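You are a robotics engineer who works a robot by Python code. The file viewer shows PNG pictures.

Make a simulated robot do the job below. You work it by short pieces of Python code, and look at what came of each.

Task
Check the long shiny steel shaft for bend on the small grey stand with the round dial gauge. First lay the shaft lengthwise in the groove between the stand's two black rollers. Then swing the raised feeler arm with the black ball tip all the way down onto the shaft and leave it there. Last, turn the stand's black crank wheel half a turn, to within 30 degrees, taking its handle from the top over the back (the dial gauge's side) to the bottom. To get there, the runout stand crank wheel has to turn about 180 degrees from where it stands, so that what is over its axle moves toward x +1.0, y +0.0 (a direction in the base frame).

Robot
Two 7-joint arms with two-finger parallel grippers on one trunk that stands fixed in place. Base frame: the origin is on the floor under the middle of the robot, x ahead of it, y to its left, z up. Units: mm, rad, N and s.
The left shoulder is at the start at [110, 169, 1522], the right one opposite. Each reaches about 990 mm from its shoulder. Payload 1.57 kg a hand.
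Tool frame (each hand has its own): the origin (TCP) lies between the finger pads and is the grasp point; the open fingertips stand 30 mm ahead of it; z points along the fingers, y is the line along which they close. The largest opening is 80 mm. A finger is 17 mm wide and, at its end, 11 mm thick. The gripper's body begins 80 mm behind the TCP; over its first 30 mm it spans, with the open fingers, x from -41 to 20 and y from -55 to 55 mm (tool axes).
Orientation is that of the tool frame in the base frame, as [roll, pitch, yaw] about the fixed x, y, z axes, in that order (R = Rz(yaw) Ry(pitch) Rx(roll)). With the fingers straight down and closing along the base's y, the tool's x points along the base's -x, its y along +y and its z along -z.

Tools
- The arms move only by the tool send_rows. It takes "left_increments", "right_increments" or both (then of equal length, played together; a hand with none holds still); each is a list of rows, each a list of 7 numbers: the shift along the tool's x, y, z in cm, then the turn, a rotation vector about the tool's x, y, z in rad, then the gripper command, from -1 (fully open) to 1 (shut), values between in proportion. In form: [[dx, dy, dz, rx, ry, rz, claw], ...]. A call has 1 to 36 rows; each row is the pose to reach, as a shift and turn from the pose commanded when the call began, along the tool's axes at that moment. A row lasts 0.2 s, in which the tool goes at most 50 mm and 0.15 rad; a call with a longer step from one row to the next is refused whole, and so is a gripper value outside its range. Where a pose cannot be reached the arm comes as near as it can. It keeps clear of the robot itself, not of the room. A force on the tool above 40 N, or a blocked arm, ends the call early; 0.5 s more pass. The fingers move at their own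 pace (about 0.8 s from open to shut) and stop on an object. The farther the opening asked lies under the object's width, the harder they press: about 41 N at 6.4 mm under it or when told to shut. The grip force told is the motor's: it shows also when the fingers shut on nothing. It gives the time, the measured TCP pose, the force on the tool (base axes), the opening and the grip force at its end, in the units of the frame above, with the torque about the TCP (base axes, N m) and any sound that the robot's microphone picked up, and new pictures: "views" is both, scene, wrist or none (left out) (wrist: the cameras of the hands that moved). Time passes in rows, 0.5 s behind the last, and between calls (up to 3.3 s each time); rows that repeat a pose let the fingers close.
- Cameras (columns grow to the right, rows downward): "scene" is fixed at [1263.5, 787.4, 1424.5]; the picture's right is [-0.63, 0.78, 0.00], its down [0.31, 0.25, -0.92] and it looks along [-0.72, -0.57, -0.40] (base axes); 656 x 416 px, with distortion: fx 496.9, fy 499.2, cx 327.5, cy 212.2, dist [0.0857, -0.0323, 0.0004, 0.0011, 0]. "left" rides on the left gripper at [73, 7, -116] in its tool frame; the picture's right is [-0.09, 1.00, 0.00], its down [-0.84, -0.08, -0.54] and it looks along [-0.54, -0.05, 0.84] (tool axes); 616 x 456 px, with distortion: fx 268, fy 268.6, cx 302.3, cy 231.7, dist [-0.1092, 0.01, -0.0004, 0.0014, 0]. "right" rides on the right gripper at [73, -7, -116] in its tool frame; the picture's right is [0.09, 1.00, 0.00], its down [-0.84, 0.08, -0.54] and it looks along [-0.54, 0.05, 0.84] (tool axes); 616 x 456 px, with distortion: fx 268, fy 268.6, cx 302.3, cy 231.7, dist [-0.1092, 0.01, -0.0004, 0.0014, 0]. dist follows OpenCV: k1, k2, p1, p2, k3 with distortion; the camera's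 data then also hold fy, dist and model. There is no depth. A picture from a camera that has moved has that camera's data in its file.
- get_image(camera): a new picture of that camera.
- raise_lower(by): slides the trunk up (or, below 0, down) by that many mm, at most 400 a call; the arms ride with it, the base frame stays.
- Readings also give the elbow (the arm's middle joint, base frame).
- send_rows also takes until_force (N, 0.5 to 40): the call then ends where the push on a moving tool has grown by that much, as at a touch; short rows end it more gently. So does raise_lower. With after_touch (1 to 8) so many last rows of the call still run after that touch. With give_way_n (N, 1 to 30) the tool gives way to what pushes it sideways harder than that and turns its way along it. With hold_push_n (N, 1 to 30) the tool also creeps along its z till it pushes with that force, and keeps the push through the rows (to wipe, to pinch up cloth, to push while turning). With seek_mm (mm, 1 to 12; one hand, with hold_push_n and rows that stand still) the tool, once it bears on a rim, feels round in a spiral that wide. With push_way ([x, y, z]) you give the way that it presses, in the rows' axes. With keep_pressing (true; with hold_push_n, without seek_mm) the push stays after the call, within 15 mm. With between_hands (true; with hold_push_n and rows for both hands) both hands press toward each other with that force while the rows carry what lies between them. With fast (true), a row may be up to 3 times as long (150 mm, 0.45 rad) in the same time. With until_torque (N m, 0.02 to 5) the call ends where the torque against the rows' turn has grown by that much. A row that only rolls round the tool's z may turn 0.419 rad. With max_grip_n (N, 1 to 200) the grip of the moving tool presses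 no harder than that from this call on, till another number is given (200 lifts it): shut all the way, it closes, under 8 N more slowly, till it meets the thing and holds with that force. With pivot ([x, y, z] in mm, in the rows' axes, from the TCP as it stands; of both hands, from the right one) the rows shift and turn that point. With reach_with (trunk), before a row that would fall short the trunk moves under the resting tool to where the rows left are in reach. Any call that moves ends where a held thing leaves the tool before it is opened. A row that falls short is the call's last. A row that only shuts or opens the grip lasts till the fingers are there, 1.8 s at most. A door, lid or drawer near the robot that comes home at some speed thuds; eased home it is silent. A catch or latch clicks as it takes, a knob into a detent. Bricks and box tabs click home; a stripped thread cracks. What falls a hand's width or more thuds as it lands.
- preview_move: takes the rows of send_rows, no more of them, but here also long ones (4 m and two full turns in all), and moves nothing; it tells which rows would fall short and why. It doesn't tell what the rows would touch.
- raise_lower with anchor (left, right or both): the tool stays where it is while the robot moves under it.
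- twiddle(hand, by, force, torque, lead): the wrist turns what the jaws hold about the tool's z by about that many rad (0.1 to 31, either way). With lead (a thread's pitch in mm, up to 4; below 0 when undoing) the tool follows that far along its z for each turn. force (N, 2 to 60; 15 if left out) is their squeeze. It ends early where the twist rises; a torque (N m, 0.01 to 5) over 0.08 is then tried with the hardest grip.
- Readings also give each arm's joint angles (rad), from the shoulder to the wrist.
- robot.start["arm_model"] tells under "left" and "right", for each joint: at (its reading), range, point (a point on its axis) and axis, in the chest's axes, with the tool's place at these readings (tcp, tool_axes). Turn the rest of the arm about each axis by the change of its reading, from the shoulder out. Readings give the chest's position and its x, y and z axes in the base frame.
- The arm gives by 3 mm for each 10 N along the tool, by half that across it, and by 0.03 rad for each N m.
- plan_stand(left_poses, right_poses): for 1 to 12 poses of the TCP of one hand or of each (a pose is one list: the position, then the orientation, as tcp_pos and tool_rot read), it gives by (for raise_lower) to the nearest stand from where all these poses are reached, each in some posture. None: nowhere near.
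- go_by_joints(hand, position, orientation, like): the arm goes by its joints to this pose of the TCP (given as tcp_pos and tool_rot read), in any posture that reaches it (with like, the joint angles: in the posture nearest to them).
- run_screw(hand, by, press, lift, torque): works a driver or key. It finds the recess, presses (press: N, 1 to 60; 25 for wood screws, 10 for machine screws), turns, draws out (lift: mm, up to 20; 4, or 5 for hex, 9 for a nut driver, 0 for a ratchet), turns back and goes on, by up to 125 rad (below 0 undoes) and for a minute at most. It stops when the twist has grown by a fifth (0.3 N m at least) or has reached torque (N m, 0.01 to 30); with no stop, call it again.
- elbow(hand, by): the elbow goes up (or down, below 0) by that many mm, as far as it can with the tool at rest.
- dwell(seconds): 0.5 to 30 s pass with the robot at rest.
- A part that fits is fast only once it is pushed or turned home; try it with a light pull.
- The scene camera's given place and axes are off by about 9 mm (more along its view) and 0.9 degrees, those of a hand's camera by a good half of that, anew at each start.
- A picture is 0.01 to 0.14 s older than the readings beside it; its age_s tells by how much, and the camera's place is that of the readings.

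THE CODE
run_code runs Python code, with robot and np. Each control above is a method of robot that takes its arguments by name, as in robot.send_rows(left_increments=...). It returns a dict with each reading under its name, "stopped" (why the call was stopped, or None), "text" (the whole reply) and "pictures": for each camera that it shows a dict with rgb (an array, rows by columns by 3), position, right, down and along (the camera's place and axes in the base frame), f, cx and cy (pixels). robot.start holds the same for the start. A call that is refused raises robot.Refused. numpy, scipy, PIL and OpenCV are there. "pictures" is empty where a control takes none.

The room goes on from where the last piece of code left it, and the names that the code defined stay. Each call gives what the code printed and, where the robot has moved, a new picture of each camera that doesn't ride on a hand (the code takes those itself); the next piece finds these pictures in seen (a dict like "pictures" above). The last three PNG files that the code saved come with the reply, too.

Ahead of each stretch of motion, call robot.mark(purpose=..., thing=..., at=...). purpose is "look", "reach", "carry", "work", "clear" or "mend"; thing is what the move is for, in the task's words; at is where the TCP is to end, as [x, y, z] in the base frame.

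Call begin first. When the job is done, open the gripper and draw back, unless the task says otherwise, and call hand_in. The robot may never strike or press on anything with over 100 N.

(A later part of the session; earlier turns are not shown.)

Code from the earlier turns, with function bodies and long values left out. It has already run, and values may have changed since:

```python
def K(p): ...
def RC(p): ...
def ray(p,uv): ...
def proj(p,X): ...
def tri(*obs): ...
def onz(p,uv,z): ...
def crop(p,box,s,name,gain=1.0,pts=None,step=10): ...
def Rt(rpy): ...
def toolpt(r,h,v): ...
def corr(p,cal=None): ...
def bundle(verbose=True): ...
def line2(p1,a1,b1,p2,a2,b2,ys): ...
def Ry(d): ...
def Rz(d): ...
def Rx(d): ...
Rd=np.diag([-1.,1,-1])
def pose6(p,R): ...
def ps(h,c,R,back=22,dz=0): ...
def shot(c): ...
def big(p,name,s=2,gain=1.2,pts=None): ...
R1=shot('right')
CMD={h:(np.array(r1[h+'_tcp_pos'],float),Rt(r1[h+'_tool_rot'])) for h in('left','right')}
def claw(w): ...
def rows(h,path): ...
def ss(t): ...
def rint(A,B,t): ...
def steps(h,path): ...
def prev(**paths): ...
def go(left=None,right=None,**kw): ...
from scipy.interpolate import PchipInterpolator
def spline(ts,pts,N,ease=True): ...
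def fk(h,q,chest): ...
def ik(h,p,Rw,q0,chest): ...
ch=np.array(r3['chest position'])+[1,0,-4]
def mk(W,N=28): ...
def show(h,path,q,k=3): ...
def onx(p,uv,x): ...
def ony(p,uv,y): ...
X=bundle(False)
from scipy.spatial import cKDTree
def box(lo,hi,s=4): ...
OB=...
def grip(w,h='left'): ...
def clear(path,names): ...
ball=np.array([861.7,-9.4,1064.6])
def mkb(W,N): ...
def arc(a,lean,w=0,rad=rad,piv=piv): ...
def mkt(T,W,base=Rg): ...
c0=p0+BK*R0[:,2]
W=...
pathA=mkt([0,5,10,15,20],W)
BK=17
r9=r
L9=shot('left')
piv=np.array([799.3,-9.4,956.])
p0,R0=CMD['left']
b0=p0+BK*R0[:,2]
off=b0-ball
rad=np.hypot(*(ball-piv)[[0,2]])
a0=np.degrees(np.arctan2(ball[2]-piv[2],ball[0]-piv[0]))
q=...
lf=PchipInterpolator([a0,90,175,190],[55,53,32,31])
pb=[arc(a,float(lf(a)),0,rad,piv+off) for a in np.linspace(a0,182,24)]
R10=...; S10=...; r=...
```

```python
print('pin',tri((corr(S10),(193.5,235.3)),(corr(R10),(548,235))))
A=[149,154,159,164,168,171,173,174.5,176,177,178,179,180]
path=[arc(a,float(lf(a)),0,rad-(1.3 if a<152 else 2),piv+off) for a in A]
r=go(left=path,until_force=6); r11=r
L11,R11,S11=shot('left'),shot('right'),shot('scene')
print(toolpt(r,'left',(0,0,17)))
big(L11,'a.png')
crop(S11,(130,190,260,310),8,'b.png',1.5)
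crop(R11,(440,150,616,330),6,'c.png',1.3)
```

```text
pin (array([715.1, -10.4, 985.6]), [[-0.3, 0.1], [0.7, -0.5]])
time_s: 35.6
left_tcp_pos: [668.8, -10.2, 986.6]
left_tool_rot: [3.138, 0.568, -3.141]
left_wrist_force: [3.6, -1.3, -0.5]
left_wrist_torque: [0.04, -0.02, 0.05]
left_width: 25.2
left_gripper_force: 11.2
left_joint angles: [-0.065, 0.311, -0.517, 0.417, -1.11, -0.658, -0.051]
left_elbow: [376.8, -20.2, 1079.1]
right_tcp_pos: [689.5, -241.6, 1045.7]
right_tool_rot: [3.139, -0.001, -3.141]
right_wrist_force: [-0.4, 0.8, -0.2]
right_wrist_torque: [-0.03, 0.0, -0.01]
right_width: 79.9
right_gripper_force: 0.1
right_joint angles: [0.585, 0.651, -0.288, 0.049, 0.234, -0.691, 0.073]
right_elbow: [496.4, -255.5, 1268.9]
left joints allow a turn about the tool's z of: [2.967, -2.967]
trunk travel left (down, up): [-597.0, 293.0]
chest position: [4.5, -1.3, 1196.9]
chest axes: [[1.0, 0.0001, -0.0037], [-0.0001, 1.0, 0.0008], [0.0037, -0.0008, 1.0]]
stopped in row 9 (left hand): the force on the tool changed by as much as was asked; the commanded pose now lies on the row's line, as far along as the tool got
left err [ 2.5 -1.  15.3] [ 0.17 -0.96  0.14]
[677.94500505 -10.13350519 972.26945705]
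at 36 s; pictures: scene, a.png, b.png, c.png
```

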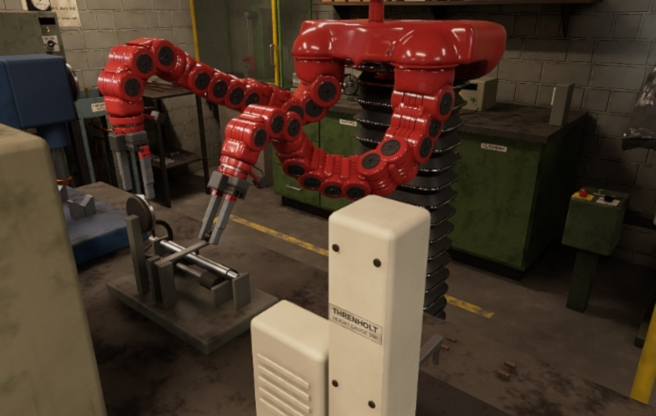

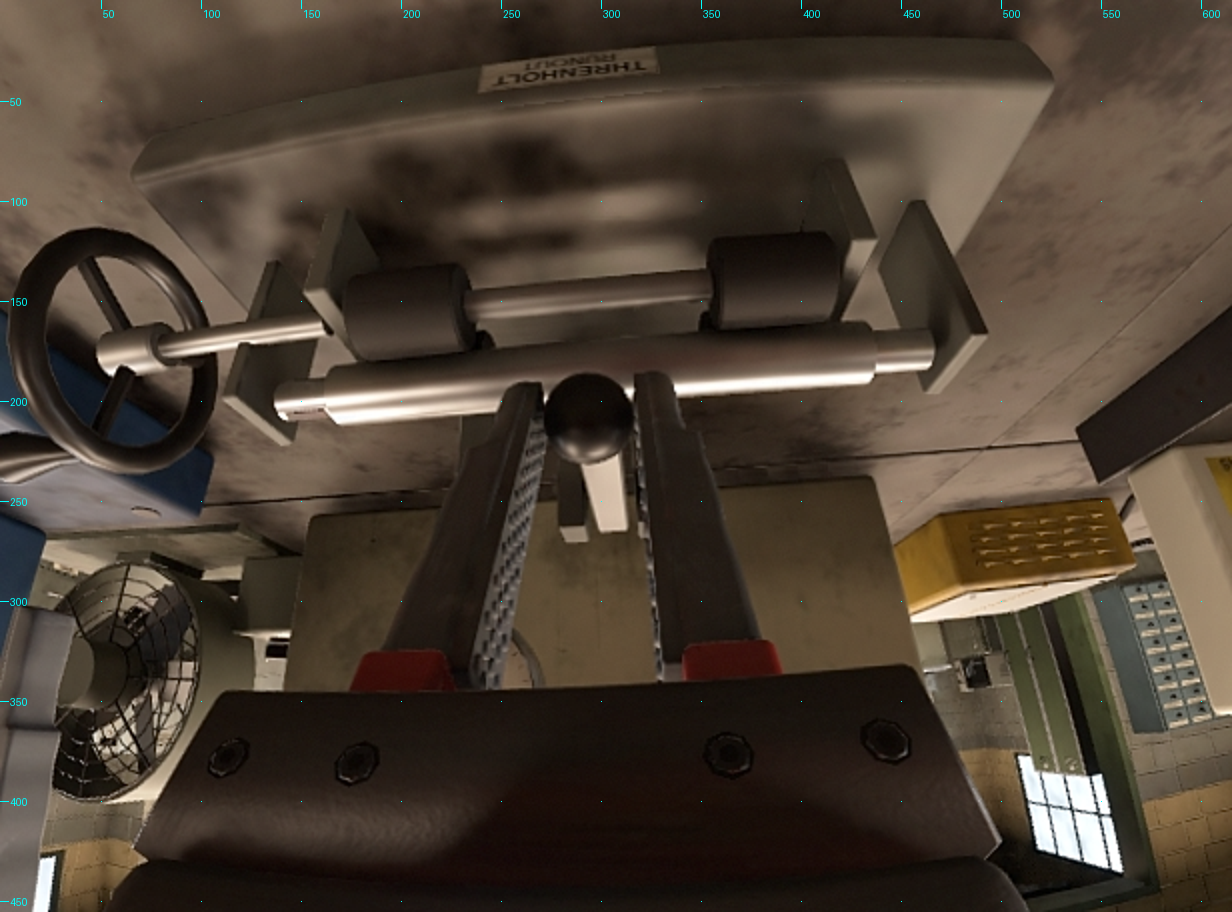

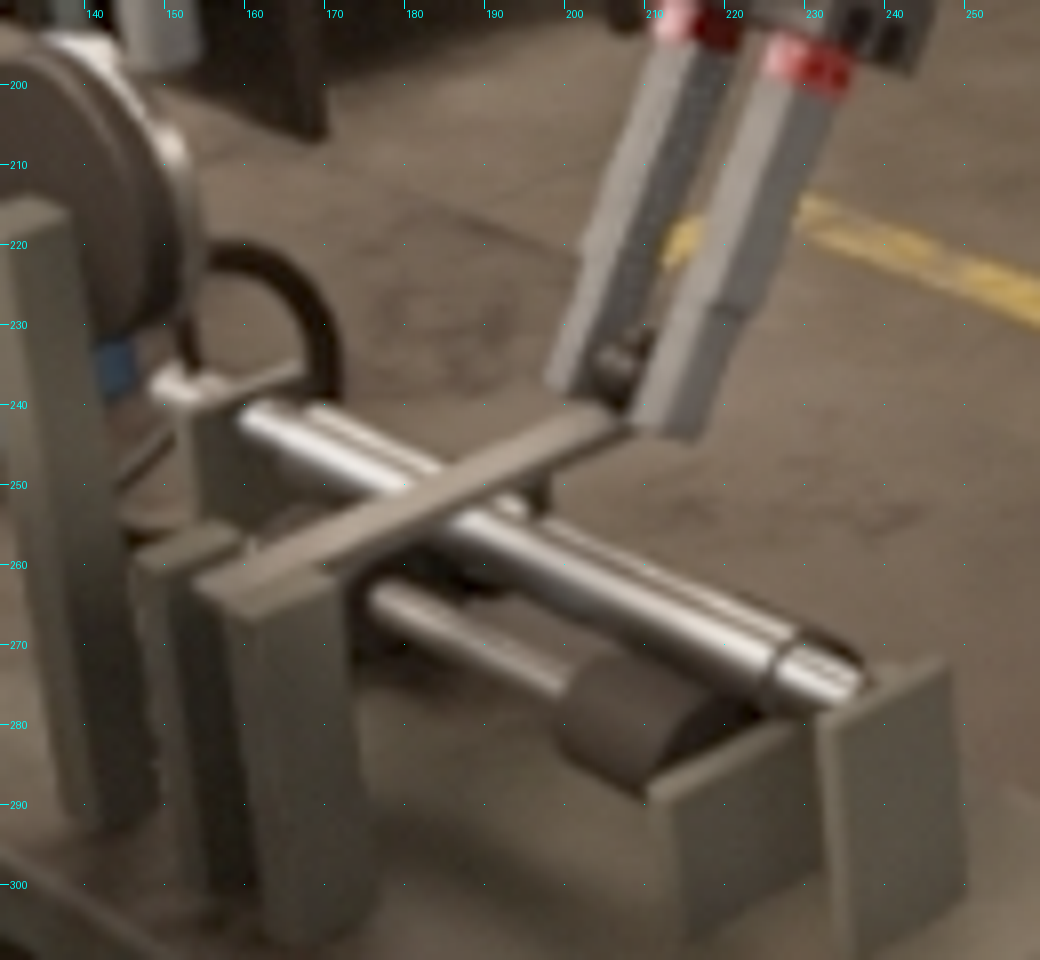

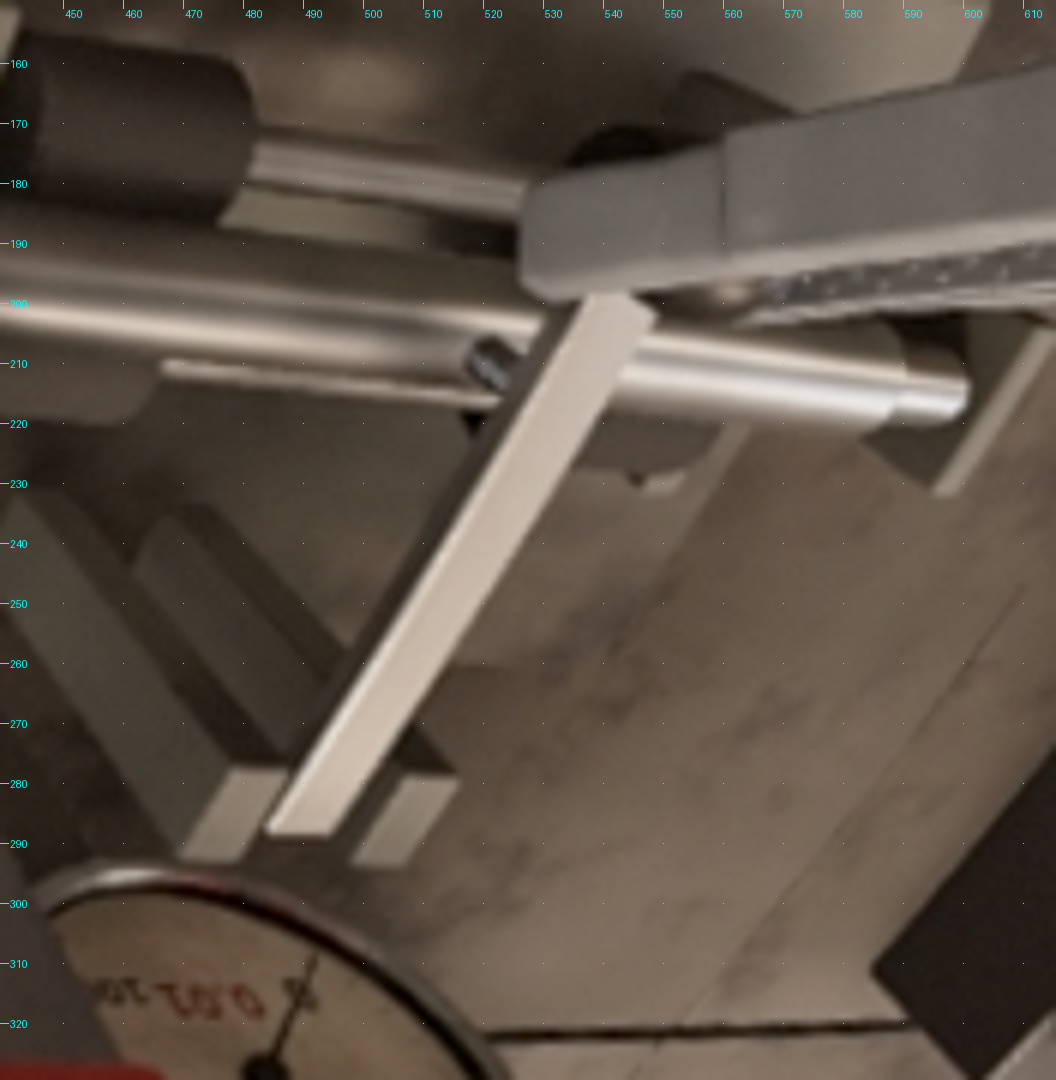

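```python
print('pin tip',tri((corr(S11),(196.3,253.5)),(corr(R11),(519.8,208.5))))
p0,R0=CMD['left']
path=[(p0,R0,48)]
for t in np.arange(1,8)/7:
    s=ss(t); path.append((p0+[-22*s,18*s**3,72*s],rint(R0,Ry(-45)@Rd,s),48+32*s))
r=prev(left=path)
if 'every row' in r['text']:
    robot.mark(purpose='clear',thing='feeler arm',at=path[-1][0].round(1).tolist())
    r=go(left=path); r12=r
    L12,R12,S12=shot('left'),shot('right'),shot('scene')
    big(L12,'a.png')
    crop(S12,(130,190,260,310),8,'b.png',1.5)
    crop(R12,(440,150,616,330),6,'c.png',1.3)
```

```text
pin tip (array([711.7, -10.8, 942.5]), [[0.1, -0.0], [-0.2, 0.2]])
left 8 (np.float64(16.286271545449072), 0.04627618528753401)
every row is in reach
time_s: 38.3
left_tcp_pos: [645.5, 8.5, 1058.1]
left_tool_rot: [3.139, 0.78, 3.14]
left_wrist_force: [0.1, 0.1, -0.3]
left_wrist_torque: [0.02, -0.04, 0.0]
left_width: 78.6
left_gripper_force: 0.2
left_joint angles: [-0.278, 0.318, -0.499, 0.51, -1.316, -0.635, -0.297]
left_elbow: [339.1, -46.9, 1098.0]
right_tcp_pos: [690.7, -241.4, 1047.2]
right_tool_rot: [3.139, 0.001, -3.141]
right_wrist_force: [-0.2, -0.5, 0.2]
right_wrist_torque: [0.02, 0.03, -0.02]
right_width: 79.9
right_gripper_force: 0.0
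right_joint angles: [0.581, 0.651, -0.286, 0.047, 0.234, -0.689, 0.072]
right_elbow: [496.1, -256.7, 1266.9]
left joints allow a turn about the tool's z of: [2.618, -3.142]
trunk travel left (down, up): [-597.0, 293.0]
chest position: [4.3, -0.4, 1198.6]
chest axes: [[1.0, 0.0, -0.0031], [0.0, 1.0, 0.0009], [0.0031, -0.0009, 1.0]]
left err [-1.3  0.7 -0.5] [0.11 0.31 0.01]
at 38 s; pictures: scene, a.png, b.png, c.png
```

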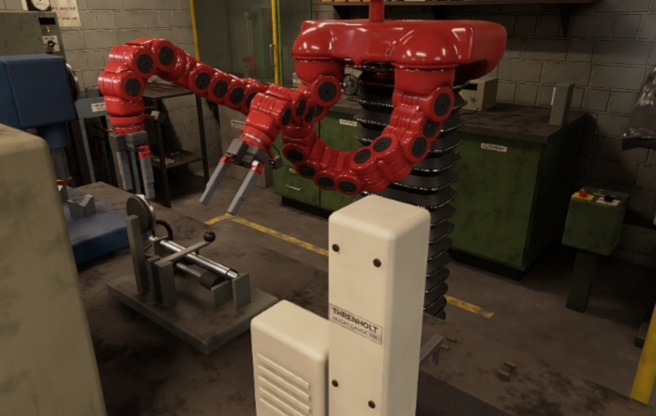

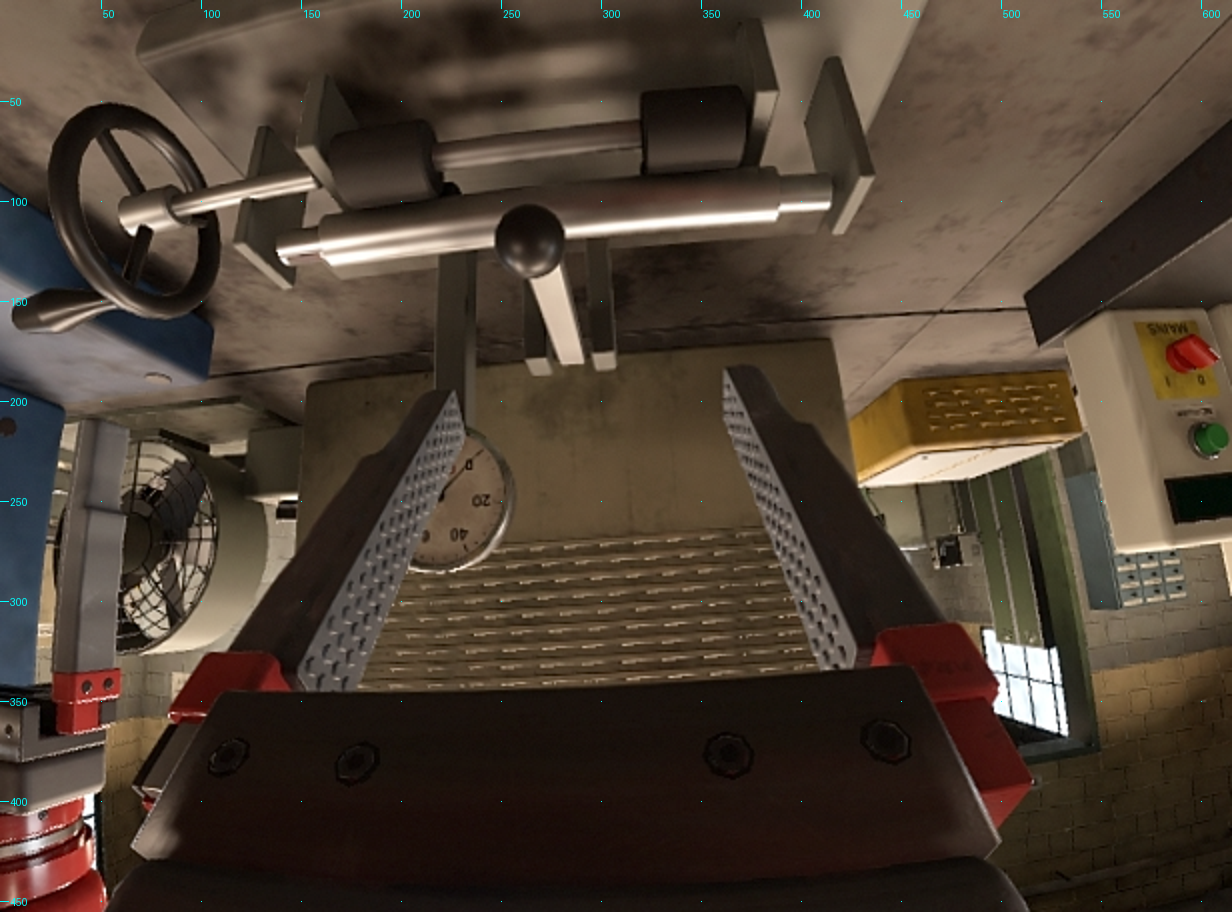

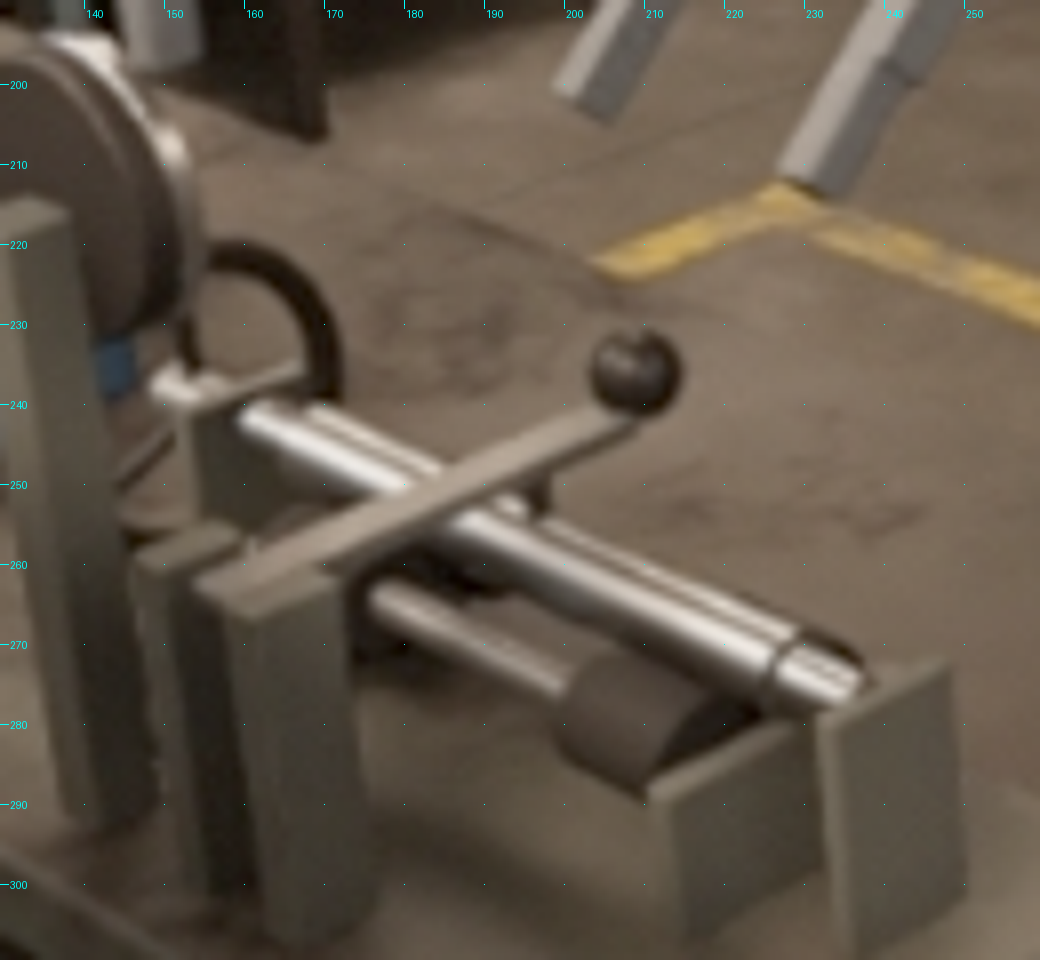

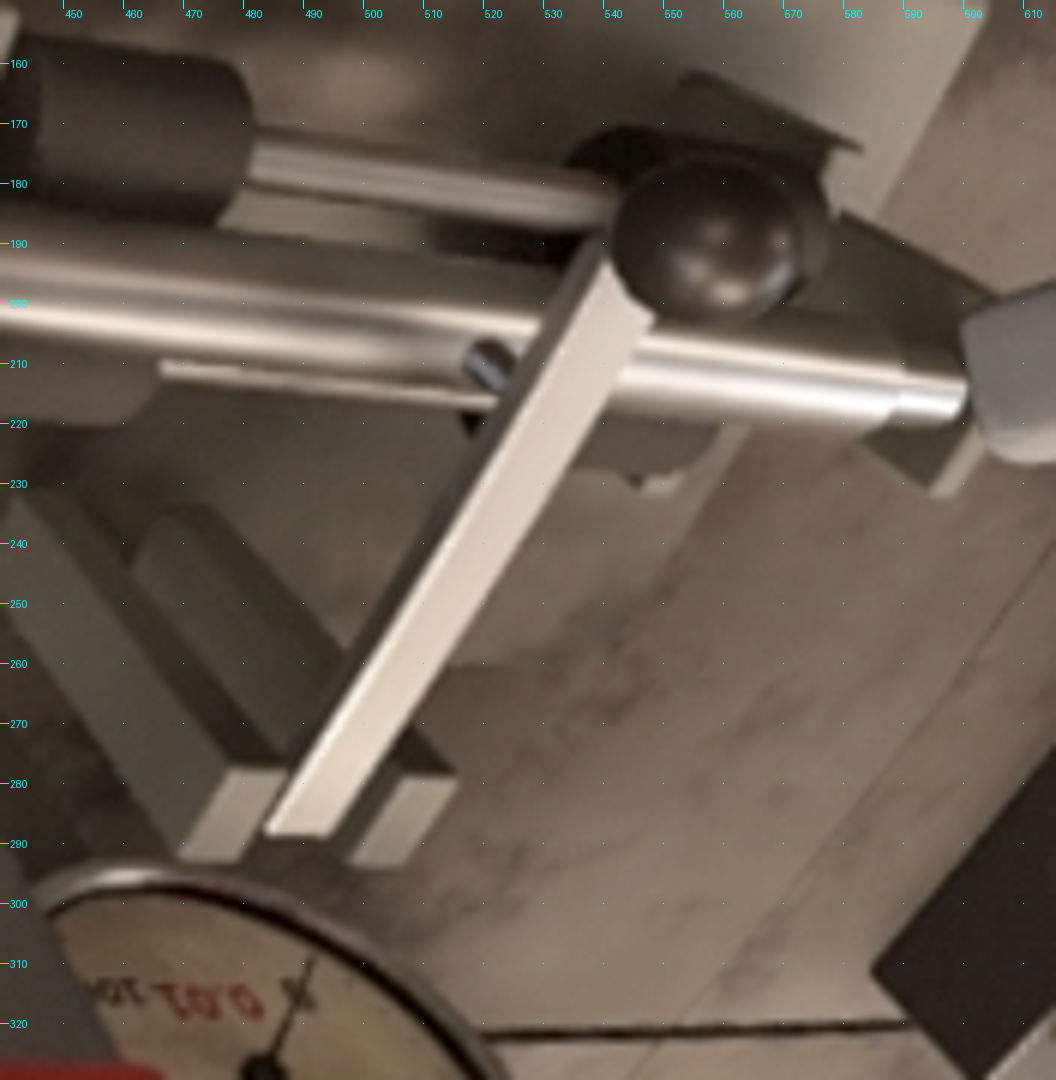

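```python
crop(L12,(0,40,160,180),7,'a.png',1.5,proj(corr(L12),[X[k] for k in('handle_end','handle_bulge','handle_root','hub_in','stopR_top_near','stopR_top_far')]))
print('handle',line2(corr(L12),(11,157.5),(52,150.5),corr(R1),(258.7,168.5),(335.5,174.5),[-265,-245,-210]))
print('axle',line2(corr(L12),(88,102),(155,90),corr(R1),(357,160.5),(425,168.3),[-180,-110]))
print('dia',onz(corr(R1),(288.8,158.3),955.4),onz(corr(R1),(287.3,183.3),955.4))
AX=np.array([692.4,-247.,911.6]);RH=43.8
def Rcr(th,yaw=90,tilt=8): return Rx(tilt)@Ry(-th)@Rz(yaw)@Rd
def crank(phi,s=14,w=0,dr=0,th=None):
    f=np.radians(phi); th=2+11*np.sin(f) if th is None else th
    Rq=Rcr(th);return (AX+(RH+dr)*np.array([np.sin(f),0,np.cos(f)])-s*Rq[:,2],Rq,w)
CMD['right']=(np.array([689.8,-240.2,1047.9]),Rd)
p0,R0=CMD['right'];pe,Re,_=crank(0)
pathC=[]
for i in range(1,20):
    a=.4*min(i/15,1)+.6*ss(i/15);b=ss((i-1)/18)
    pathC.append((p0+(pe-p0)*[a,a,b**1.8]+[0,-4*np.sin(np.pi*b),0],rint(R0,Re,a),80-40*ss(i/10)))
th_=np.linspace(0,2*np.pi,120)
OB['wheel']=cKDTree(np.vstack([np.c_[692.4+(44+6*np.cos(u))*np.sin(th_),-201+6*np.sin(u)+0*th_,911.6+(44+6*np.cos(u))*np.cos(th_)] for u in np.linspace(0,6.28,12)]))
OB['table']=cKDTree(box((620,-330,841),(800,-180,843),3))
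OB['handle']=cKDTree(np.vstack([np.c_[692.4+9.5*np.sin(th_),y+0*th_,955.4+9.5*np.cos(th_)] for y in range(-270,-205,2)]))
clear(pathC,['wheel','handle','dial'])
pc=[crank(a) for a in range(15,181,15)]
clear(pc,['wheel','table','dial'])
r=prev(right=pathC+pc)
```

```text
handle [array([ 692.9, -265. ,  953.5]), array([ 692.3, -245. ,  954.9]), array([ 691.2, -210. ,  957.4])]
axle [array([ 691.8, -180. ,  911. ]), array([ 691.5, -110. ,  913.6])]
dia [ 681.70977756 -245.32790446  955.4       ] [ 703.27090826 -245.09690659  955.4       ]
wheel [56, 57, 57, 57, 56, 55, 53, 51, 48, 45, 41, 38, 35, 32, 31, 30, 30, 29, 29]
handle [53, 53, 53, 52, 51, 49, 46, 42, 38, 32, 27, 21, 16, 12, 10, 10, 10, 10, 10]
dial [100, 104, 107, 110, 116, 122, 128, 133, 135, 134, 130, 124, 117, 111, 106, 105, 103, 103, 103]
wheel [30, 30, 30, 31, 30, 29, 29, 25, 20, 17, 16, 16]
table [92, 87, 79, 69, 58, 47, 36, 25, 17, 11, 8, 7]
dial [102, 101, 101, 101, 101, 102, 103, 103, 105, 106, 109, 110]
right 31 (np.float64(11.442741758683002), 0.13623319667464526)
every row is in reach
at 38 s; pictures: scene, a.png
```

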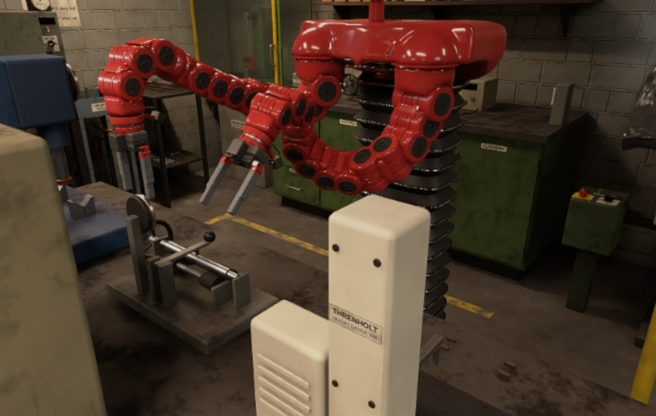

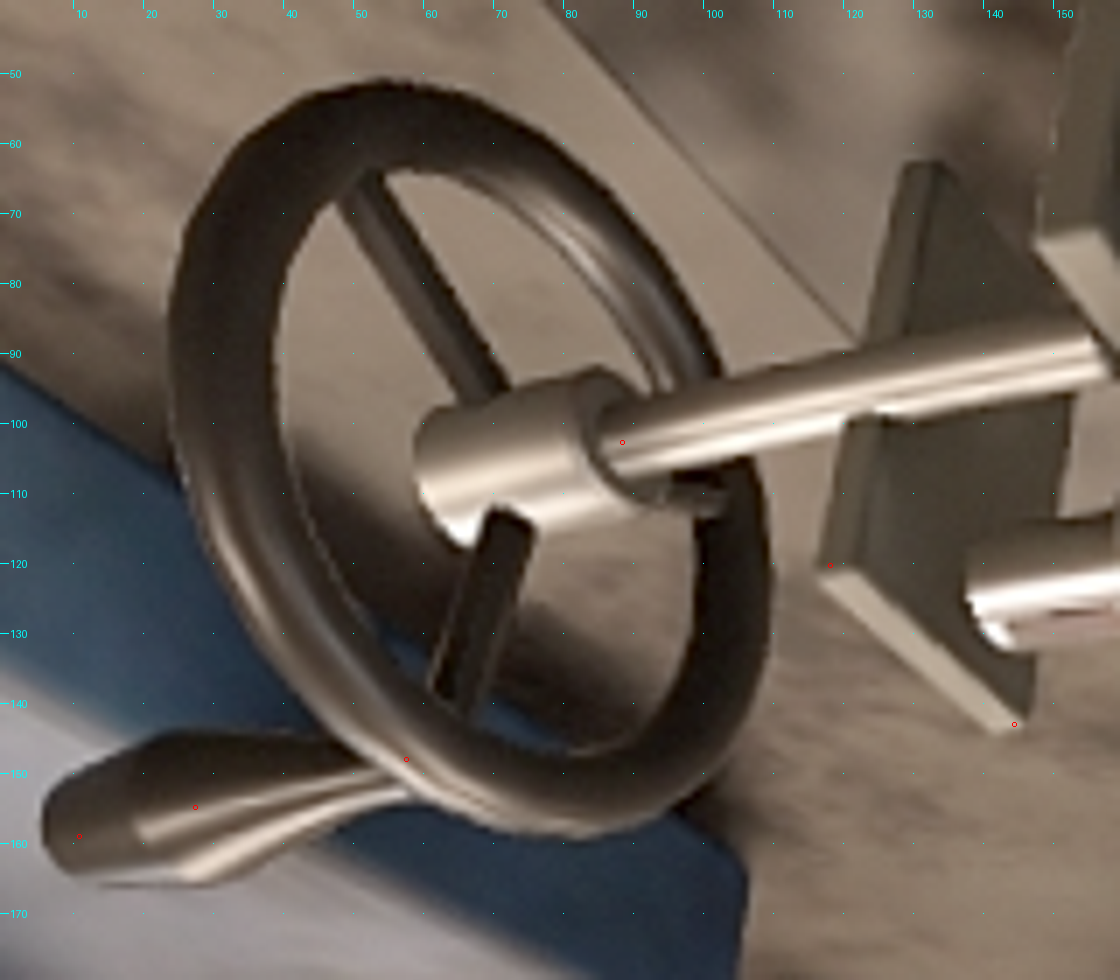

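```python
robot.mark(purpose='reach',thing='crank wheel handle',at=pathC[-1][0].round(1).tolist())
r=go(right=pathC); r13=r
L13,R13=shot('left'),shot('right')
big(R13,'a.png',pts=proj(corr(R13),[X[k] for k in('handle_end','handle_bulge','handle_root','hub_in')]+[toolpt(r,'right',(0,0,14))]))
crop(L13,(0,30,200,300),4,'b.png',1.5)
```

```text
time_s: 43.3
left_tcp_pos: [645.5, 8.1, 1058.6]
left_tool_rot: [3.138, 0.778, 3.14]
left_wrist_force: [-0.7, -0.1, 0.2]
left_wrist_torque: [0.01, -0.05, -0.03]
left_width: 78.6
left_gripper_force: 0.0
left_joint angles: [-0.262, 0.314, -0.518, 0.506, -1.335, -0.627, -0.295]
left_elbow: [336.8, -48.1, 1107.0]
right_tcp_pos: [691.9, -249.2, 970.0]
right_tool_rot: [-3.107, 0.14, -1.57]
right_wrist_force: [-0.2, 0.5, -0.4]
right_wrist_torque: [-0.04, 0.01, 0.01]
right_width: 41.0
right_gripper_force: 0.1
right_joint angles: [0.803, 0.581, -0.389, 0.068, 0.279, -0.641, -1.497]
right_elbow: [484.0, -296.9, 1203.1]
right joints allow a turn about the tool's z of: [4.538, -1.396]
trunk travel left (down, up): [-597.0, 293.0]
chest position: [3.8, -1.2, 1201.2]
chest axes: [[1.0, 0.0, -0.003], [0.0, 1.0, 0.001], [0.003, -0.001, 1.0]]
right err [-0.  -0.3  0.7] [0.02 0.02 0.05]
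at 43 s; pictures: scene, a.png, b.png
```

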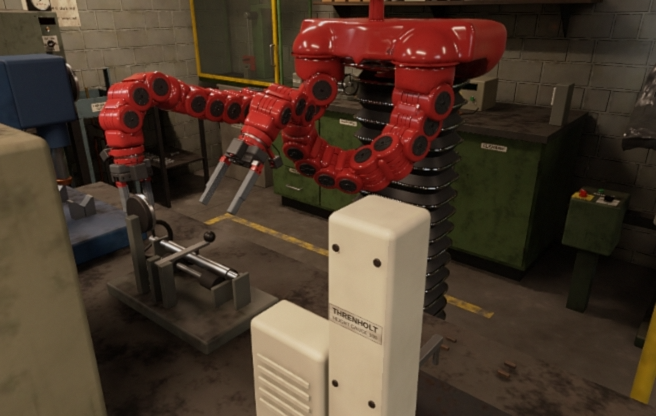

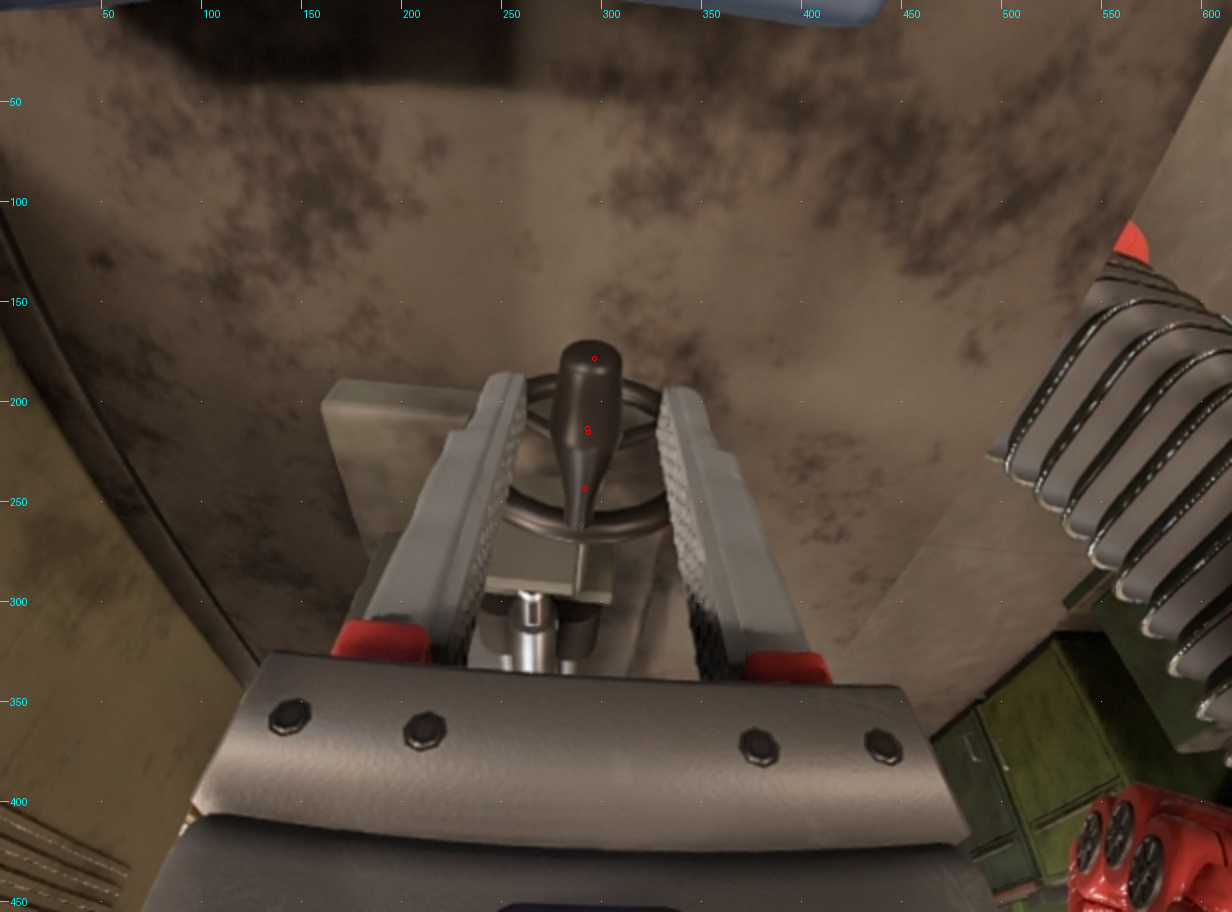

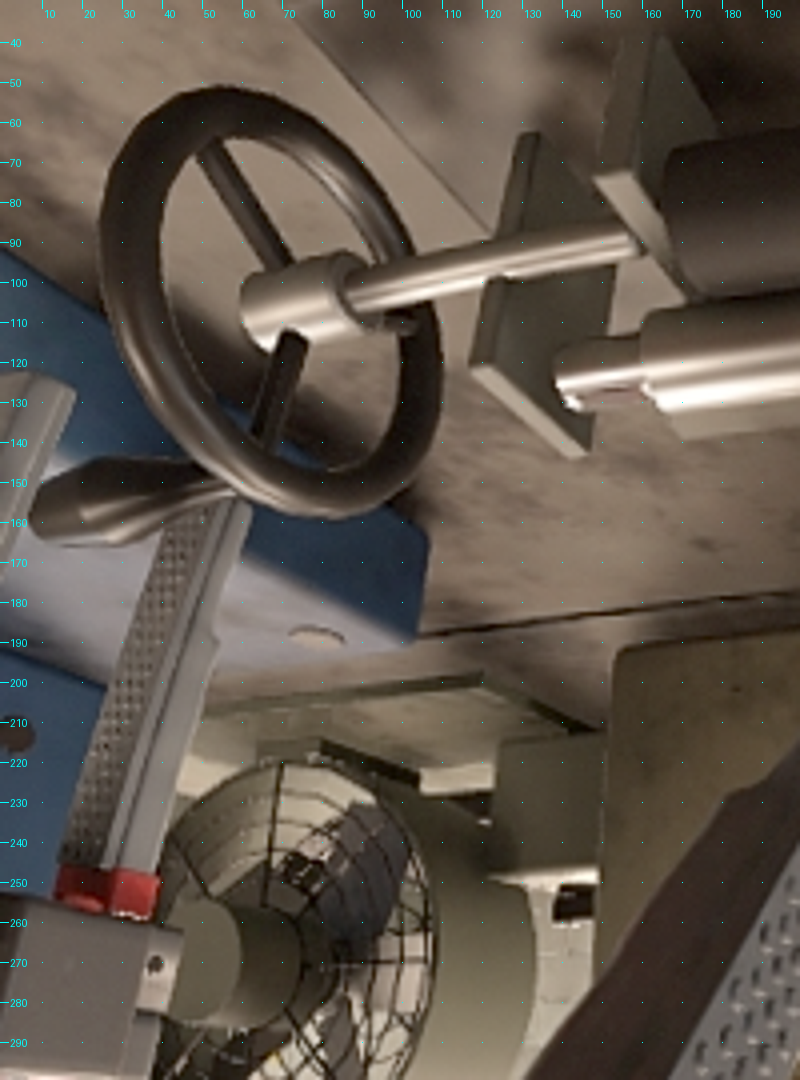

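```python
robot.mark(purpose='work',thing='crank wheel',at=crank(180)[0].round(1).tolist())
path=[crank(0),crank(0)]+[crank(a) for a in (3,9,17,26,35,44,52,58,60)]
r=go(right=path,max_grip_n=8); r14=r
def look(r,phis):
    Lx,Rx_=shot('left'),shot('right')
    pts=[[692.4+RH*np.sin(np.radians(a)),y,911.6+RH*np.cos(np.radians(a))] for a in phis for y in(-269.3,-245.2,-201)]
    crop(Rx_,(210,140,410,340),5,'a.png',1.4,proj(corr(Rx_),pts))
    crop(Lx,(0,30,280,290),4,'b.png',1.5,proj(corr(Lx),pts))
    return Lx,Rx_
L14,R14=look(r,[60])
```

```text
time_s: 47.0
left_tcp_pos: [645.6, 8.0, 1058.5]
left_tool_rot: [3.14, 0.778, 3.14]
left_wrist_force: [-0.3, 0.2, 0.1]
left_wrist_torque: [0.03, -0.02, -0.05]
left_width: 78.6
left_gripper_force: 0.1
left_joint angles: [-0.262, 0.314, -0.518, 0.506, -1.335, -0.627, -0.295]
left_elbow: [336.8, -48.1, 1107.0]
right_tcp_pos: [726.8, -248.7, 948.1]
right_tool_rot: [-2.944, 0.142, -1.57]
right_wrist_force: [1.7, -0.6, 3.5]
right_wrist_torque: [-0.06, 0.01, -0.03]
right_width: 21.8
right_gripper_force: 7.8
right_joint angles: [0.86, 0.555, -0.435, 0.07, 0.209, -0.569, -1.496]
right_elbow: [481.5, -295.8, 1174.0]
right joints allow a turn about the tool's z of: [4.538, -1.396]
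trunk travel left (down, up): [-597.0, 293.0]
chest position: [3.8, -1.2, 1201.3]
chest axes: [[1.0, 0.0, -0.0029], [0.0, 1.0, 0.001], [0.0029, -0.001, 1.0]]
right err [-0.7  0.2  1. ] [0.14 0.2  0.07]
at 47 s; pictures: scene, a.png, b.png
```

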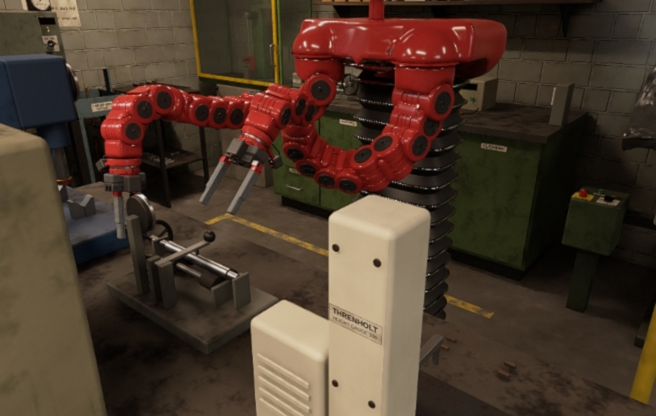

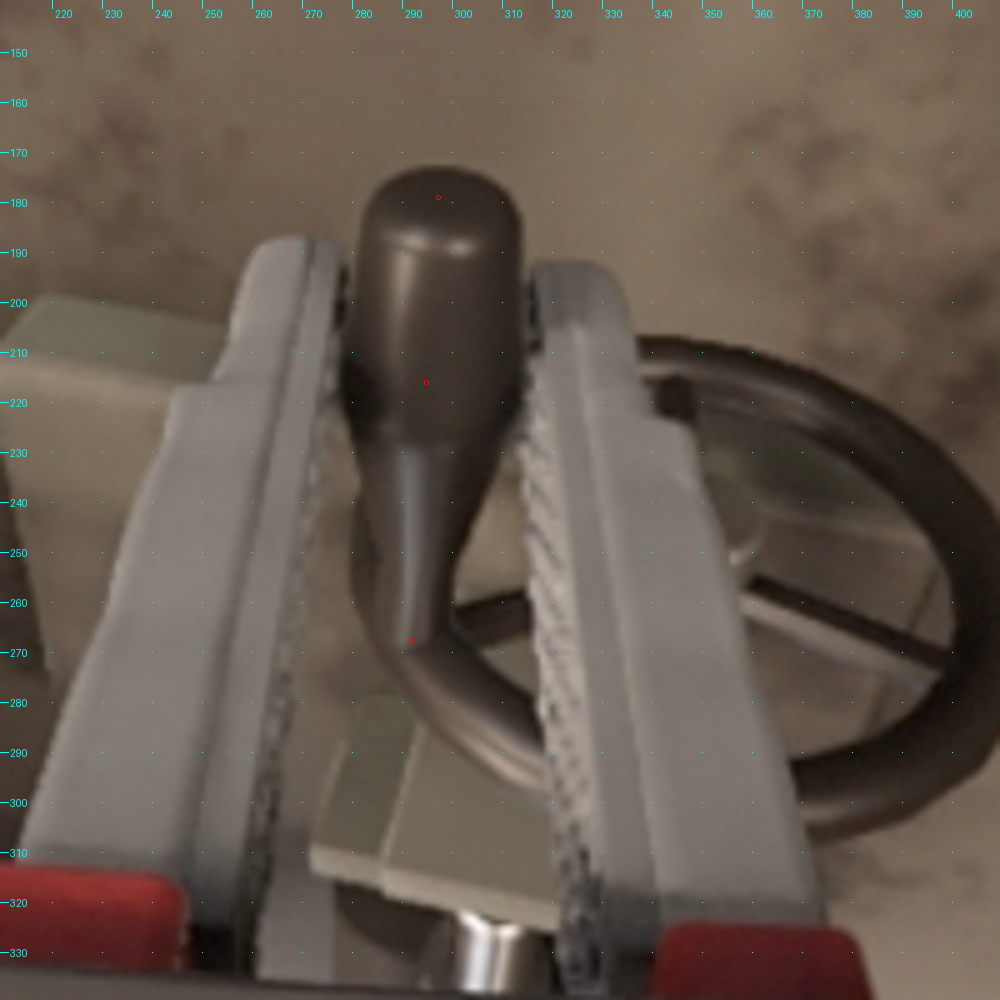

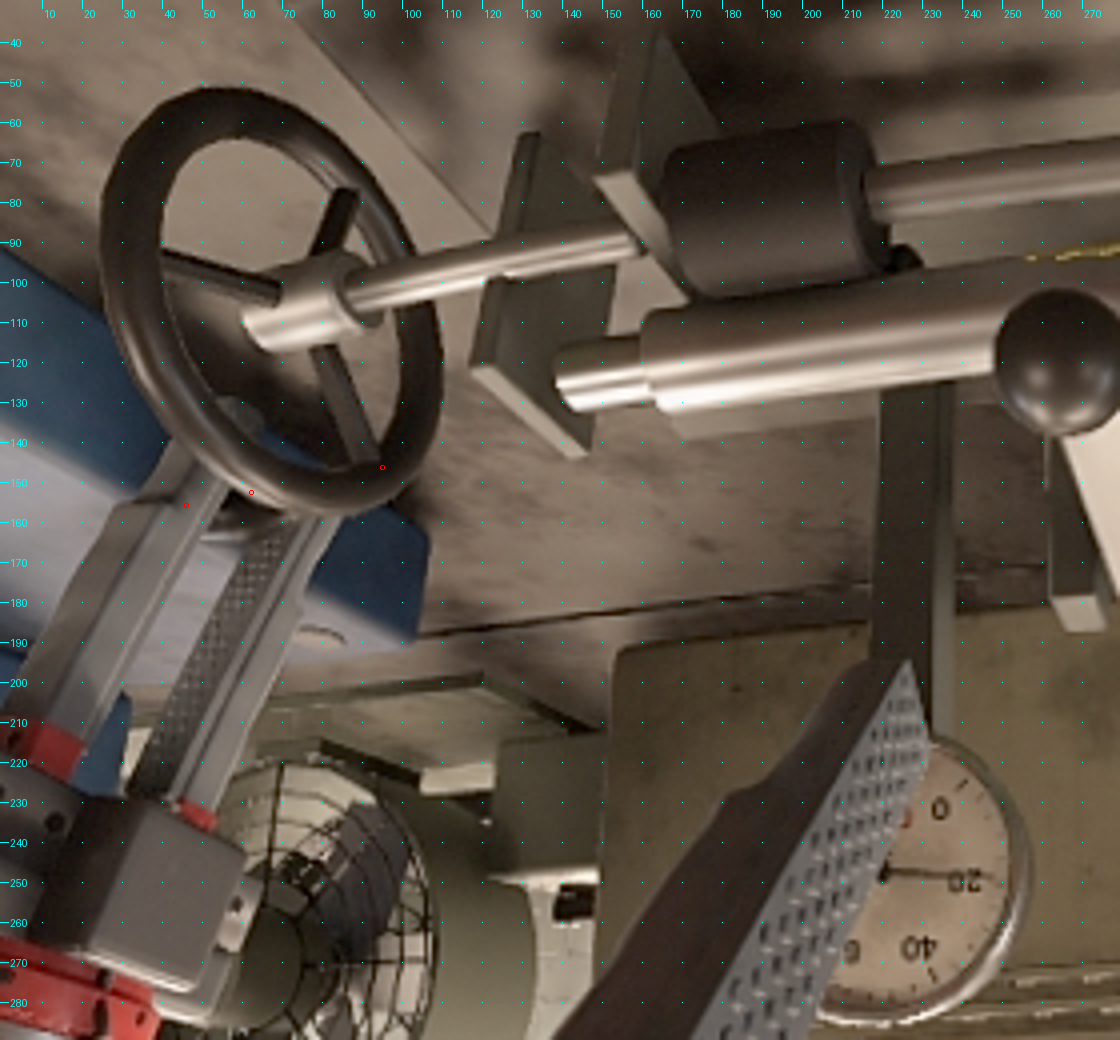

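```python
path=[crank(a,dr=d) for a,d in ((65,.7),(73,1.2),(82,1.3),(91,1.3),(100,1.2),(109,.9),(117,.5),(122,.3))]
r=go(right=path); r15=r
L15,R15=look(r,[122])
```

```text
time_s: 50.2
left_tcp_pos: [647.3, 8.5, 1057.4]
left_tool_rot: [3.139, 0.775, 3.139]
left_wrist_force: [0.1, 0.9, 0.3]
left_wrist_torque: [0.01, -0.03, -0.02]
left_width: 78.6
left_gripper_force: 0.1
left_joint angles: [-0.271, 0.314, -0.517, 0.51, -1.342, -0.628, -0.302]
left_elbow: [337.9, -44.4, 1103.3]
right_tcp_pos: [732.4, -249.0, 900.7]
right_tool_rot: [-2.939, 0.143, -1.574]
right_wrist_force: [24.2, 1.2, -4.0]
right_wrist_torque: [-0.02, 0.08, -0.03]
right_width: 29.3
right_gripper_force: 10.7
right_joint angles: [0.88, 0.538, -0.45, 0.045, 0.166, -0.52, -1.511]
right_elbow: [477.4, -292.9, 1151.4]
right joints allow a turn about the tool's z of: [4.538, -1.396]
trunk travel left (down, up): [-597.0, 293.0]
chest position: [7.4, -1.4, 1200.5]
chest axes: [[1.0, -0.0001, -0.0066], [0.0001, 1.0, 0.001], [0.0066, -0.001, 1.0]]
right err [ 5.4 -0.1 -1.1] [ 0.19 -0.28 -0.22]
at 50 s; pictures: scene, a.png, b.png
```

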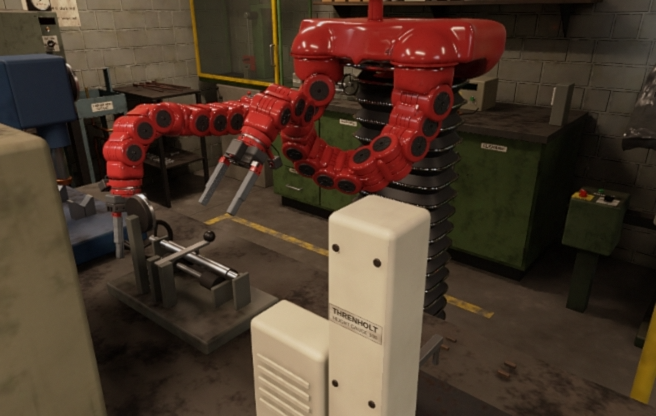

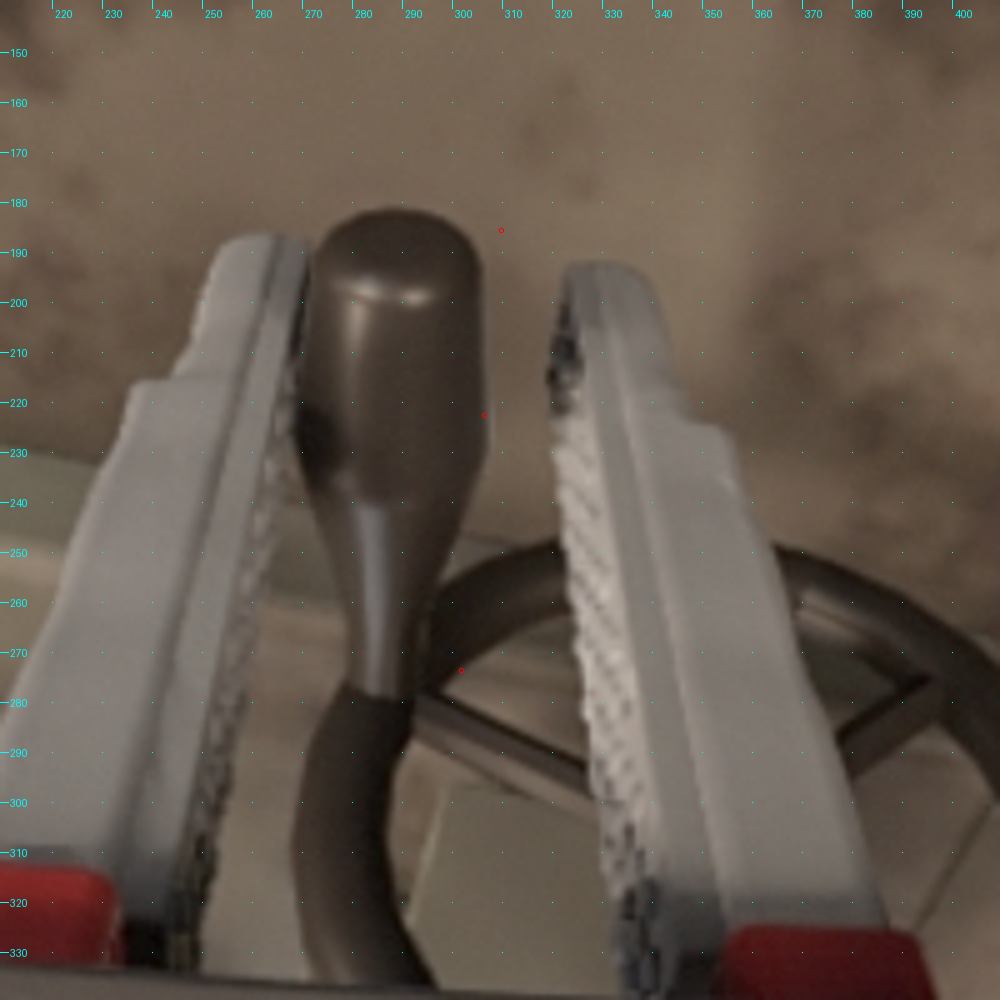

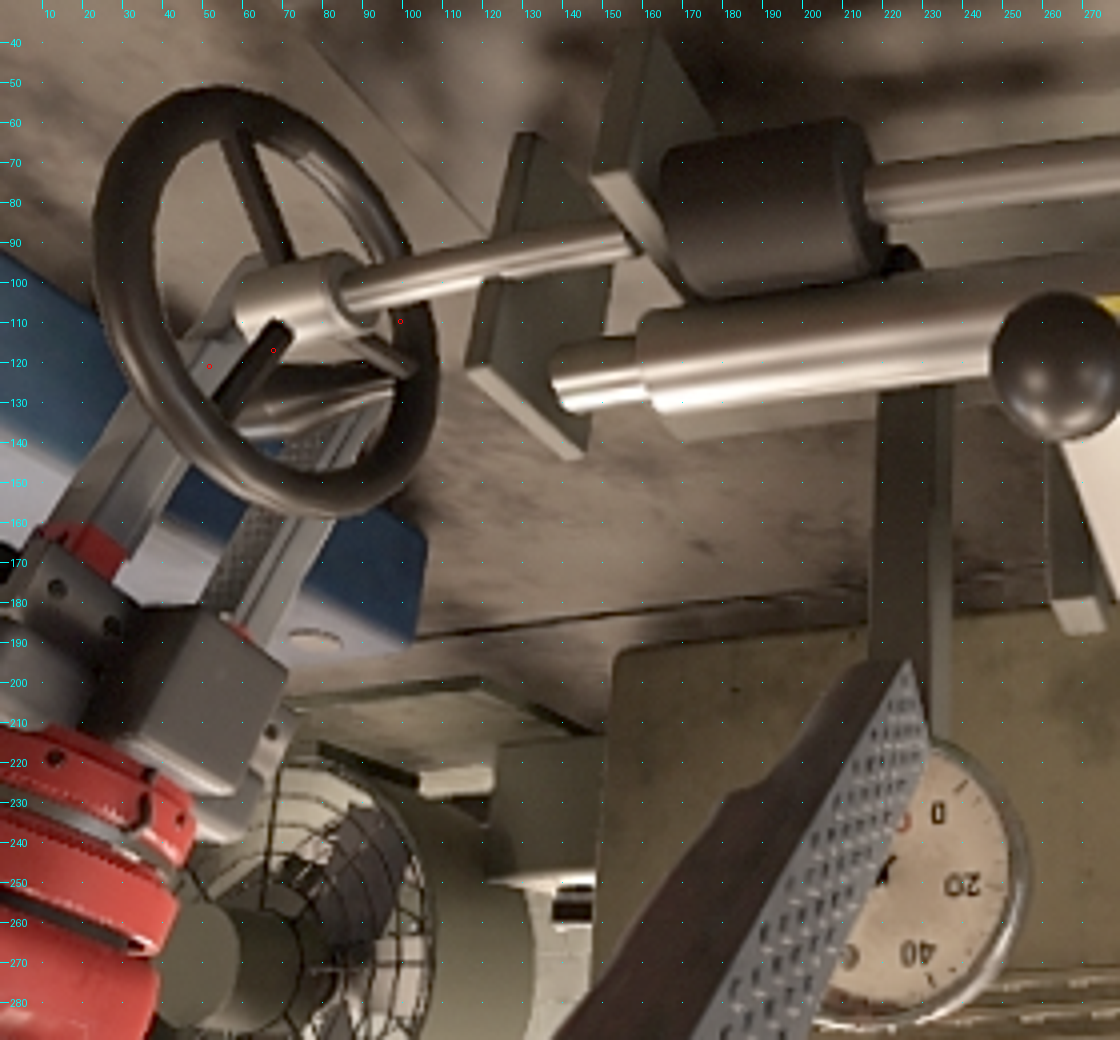

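```python
def ang(p,uv,y=-201):
    q=ony(corr(p),uv,y)-[692.4,0,911.6];return round(np.degrees(np.arctan2(q[0],q[2]))%360,1),round(np.hypot(q[0],q[2]),1)
print('start',[ang(L13,uv) for uv in[(65,139),(51,64.5),(102,111)]])
print('mid',[ang(L14,uv) for uv in[(92,144.5),(40,94),(86,77)]])
print('now',[ang(L15,uv) for uv in[(102,122),(57.5,63),(53.5,133)]])
h=tri((corr(R15),(287.5,228.5)),(corr(L15),(69.5,129.5)));print(h, ang(L15,(69.5,129.5),-245.2))
Rm=Rt(r15['right_tool_rot']);print(Rm.T@(h[0]-r15['right_tcp_pos']))
for a in (100,104,108):
    q=AX+RH*np.array([np.sin(np.radians(a)),0,np.cos(np.radians(a))]);print(a,(Rm.T@(q-r15['right_tcp_pos'])).round(1))
```

```text
start [(np.float64(3.2), np.float64(34.4)), (np.float64(234.1), np.float64(39.5)), (np.float64(120.4), np.float64(43.9))]
mid [(np.float64(56.7), np.float64(40.3)), (np.float64(287.4), np.float64(34.5)), (np.float64(170.3), np.float64(43.5))]
now [(np.float64(105.3), np.float64(45.2)), (np.float64(217.1), np.float64(39.8)), (np.float64(346.6), np.float64(34.9))]
(array([ 737.7, -247.9,  899.2]), [[0.2, -0.1], [0.1, 0.1]]) (np.float64(103.8), np.float64(44.3))
[-0.89180305 -4.85736383  2.67594916]
100 [-2.5 -3.7 -2.3]
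104 [-2.  -2.4  0.5]
108 [-1.6 -1.   3.2]
at 50 s; pictures: none, as the robot has not moved
```

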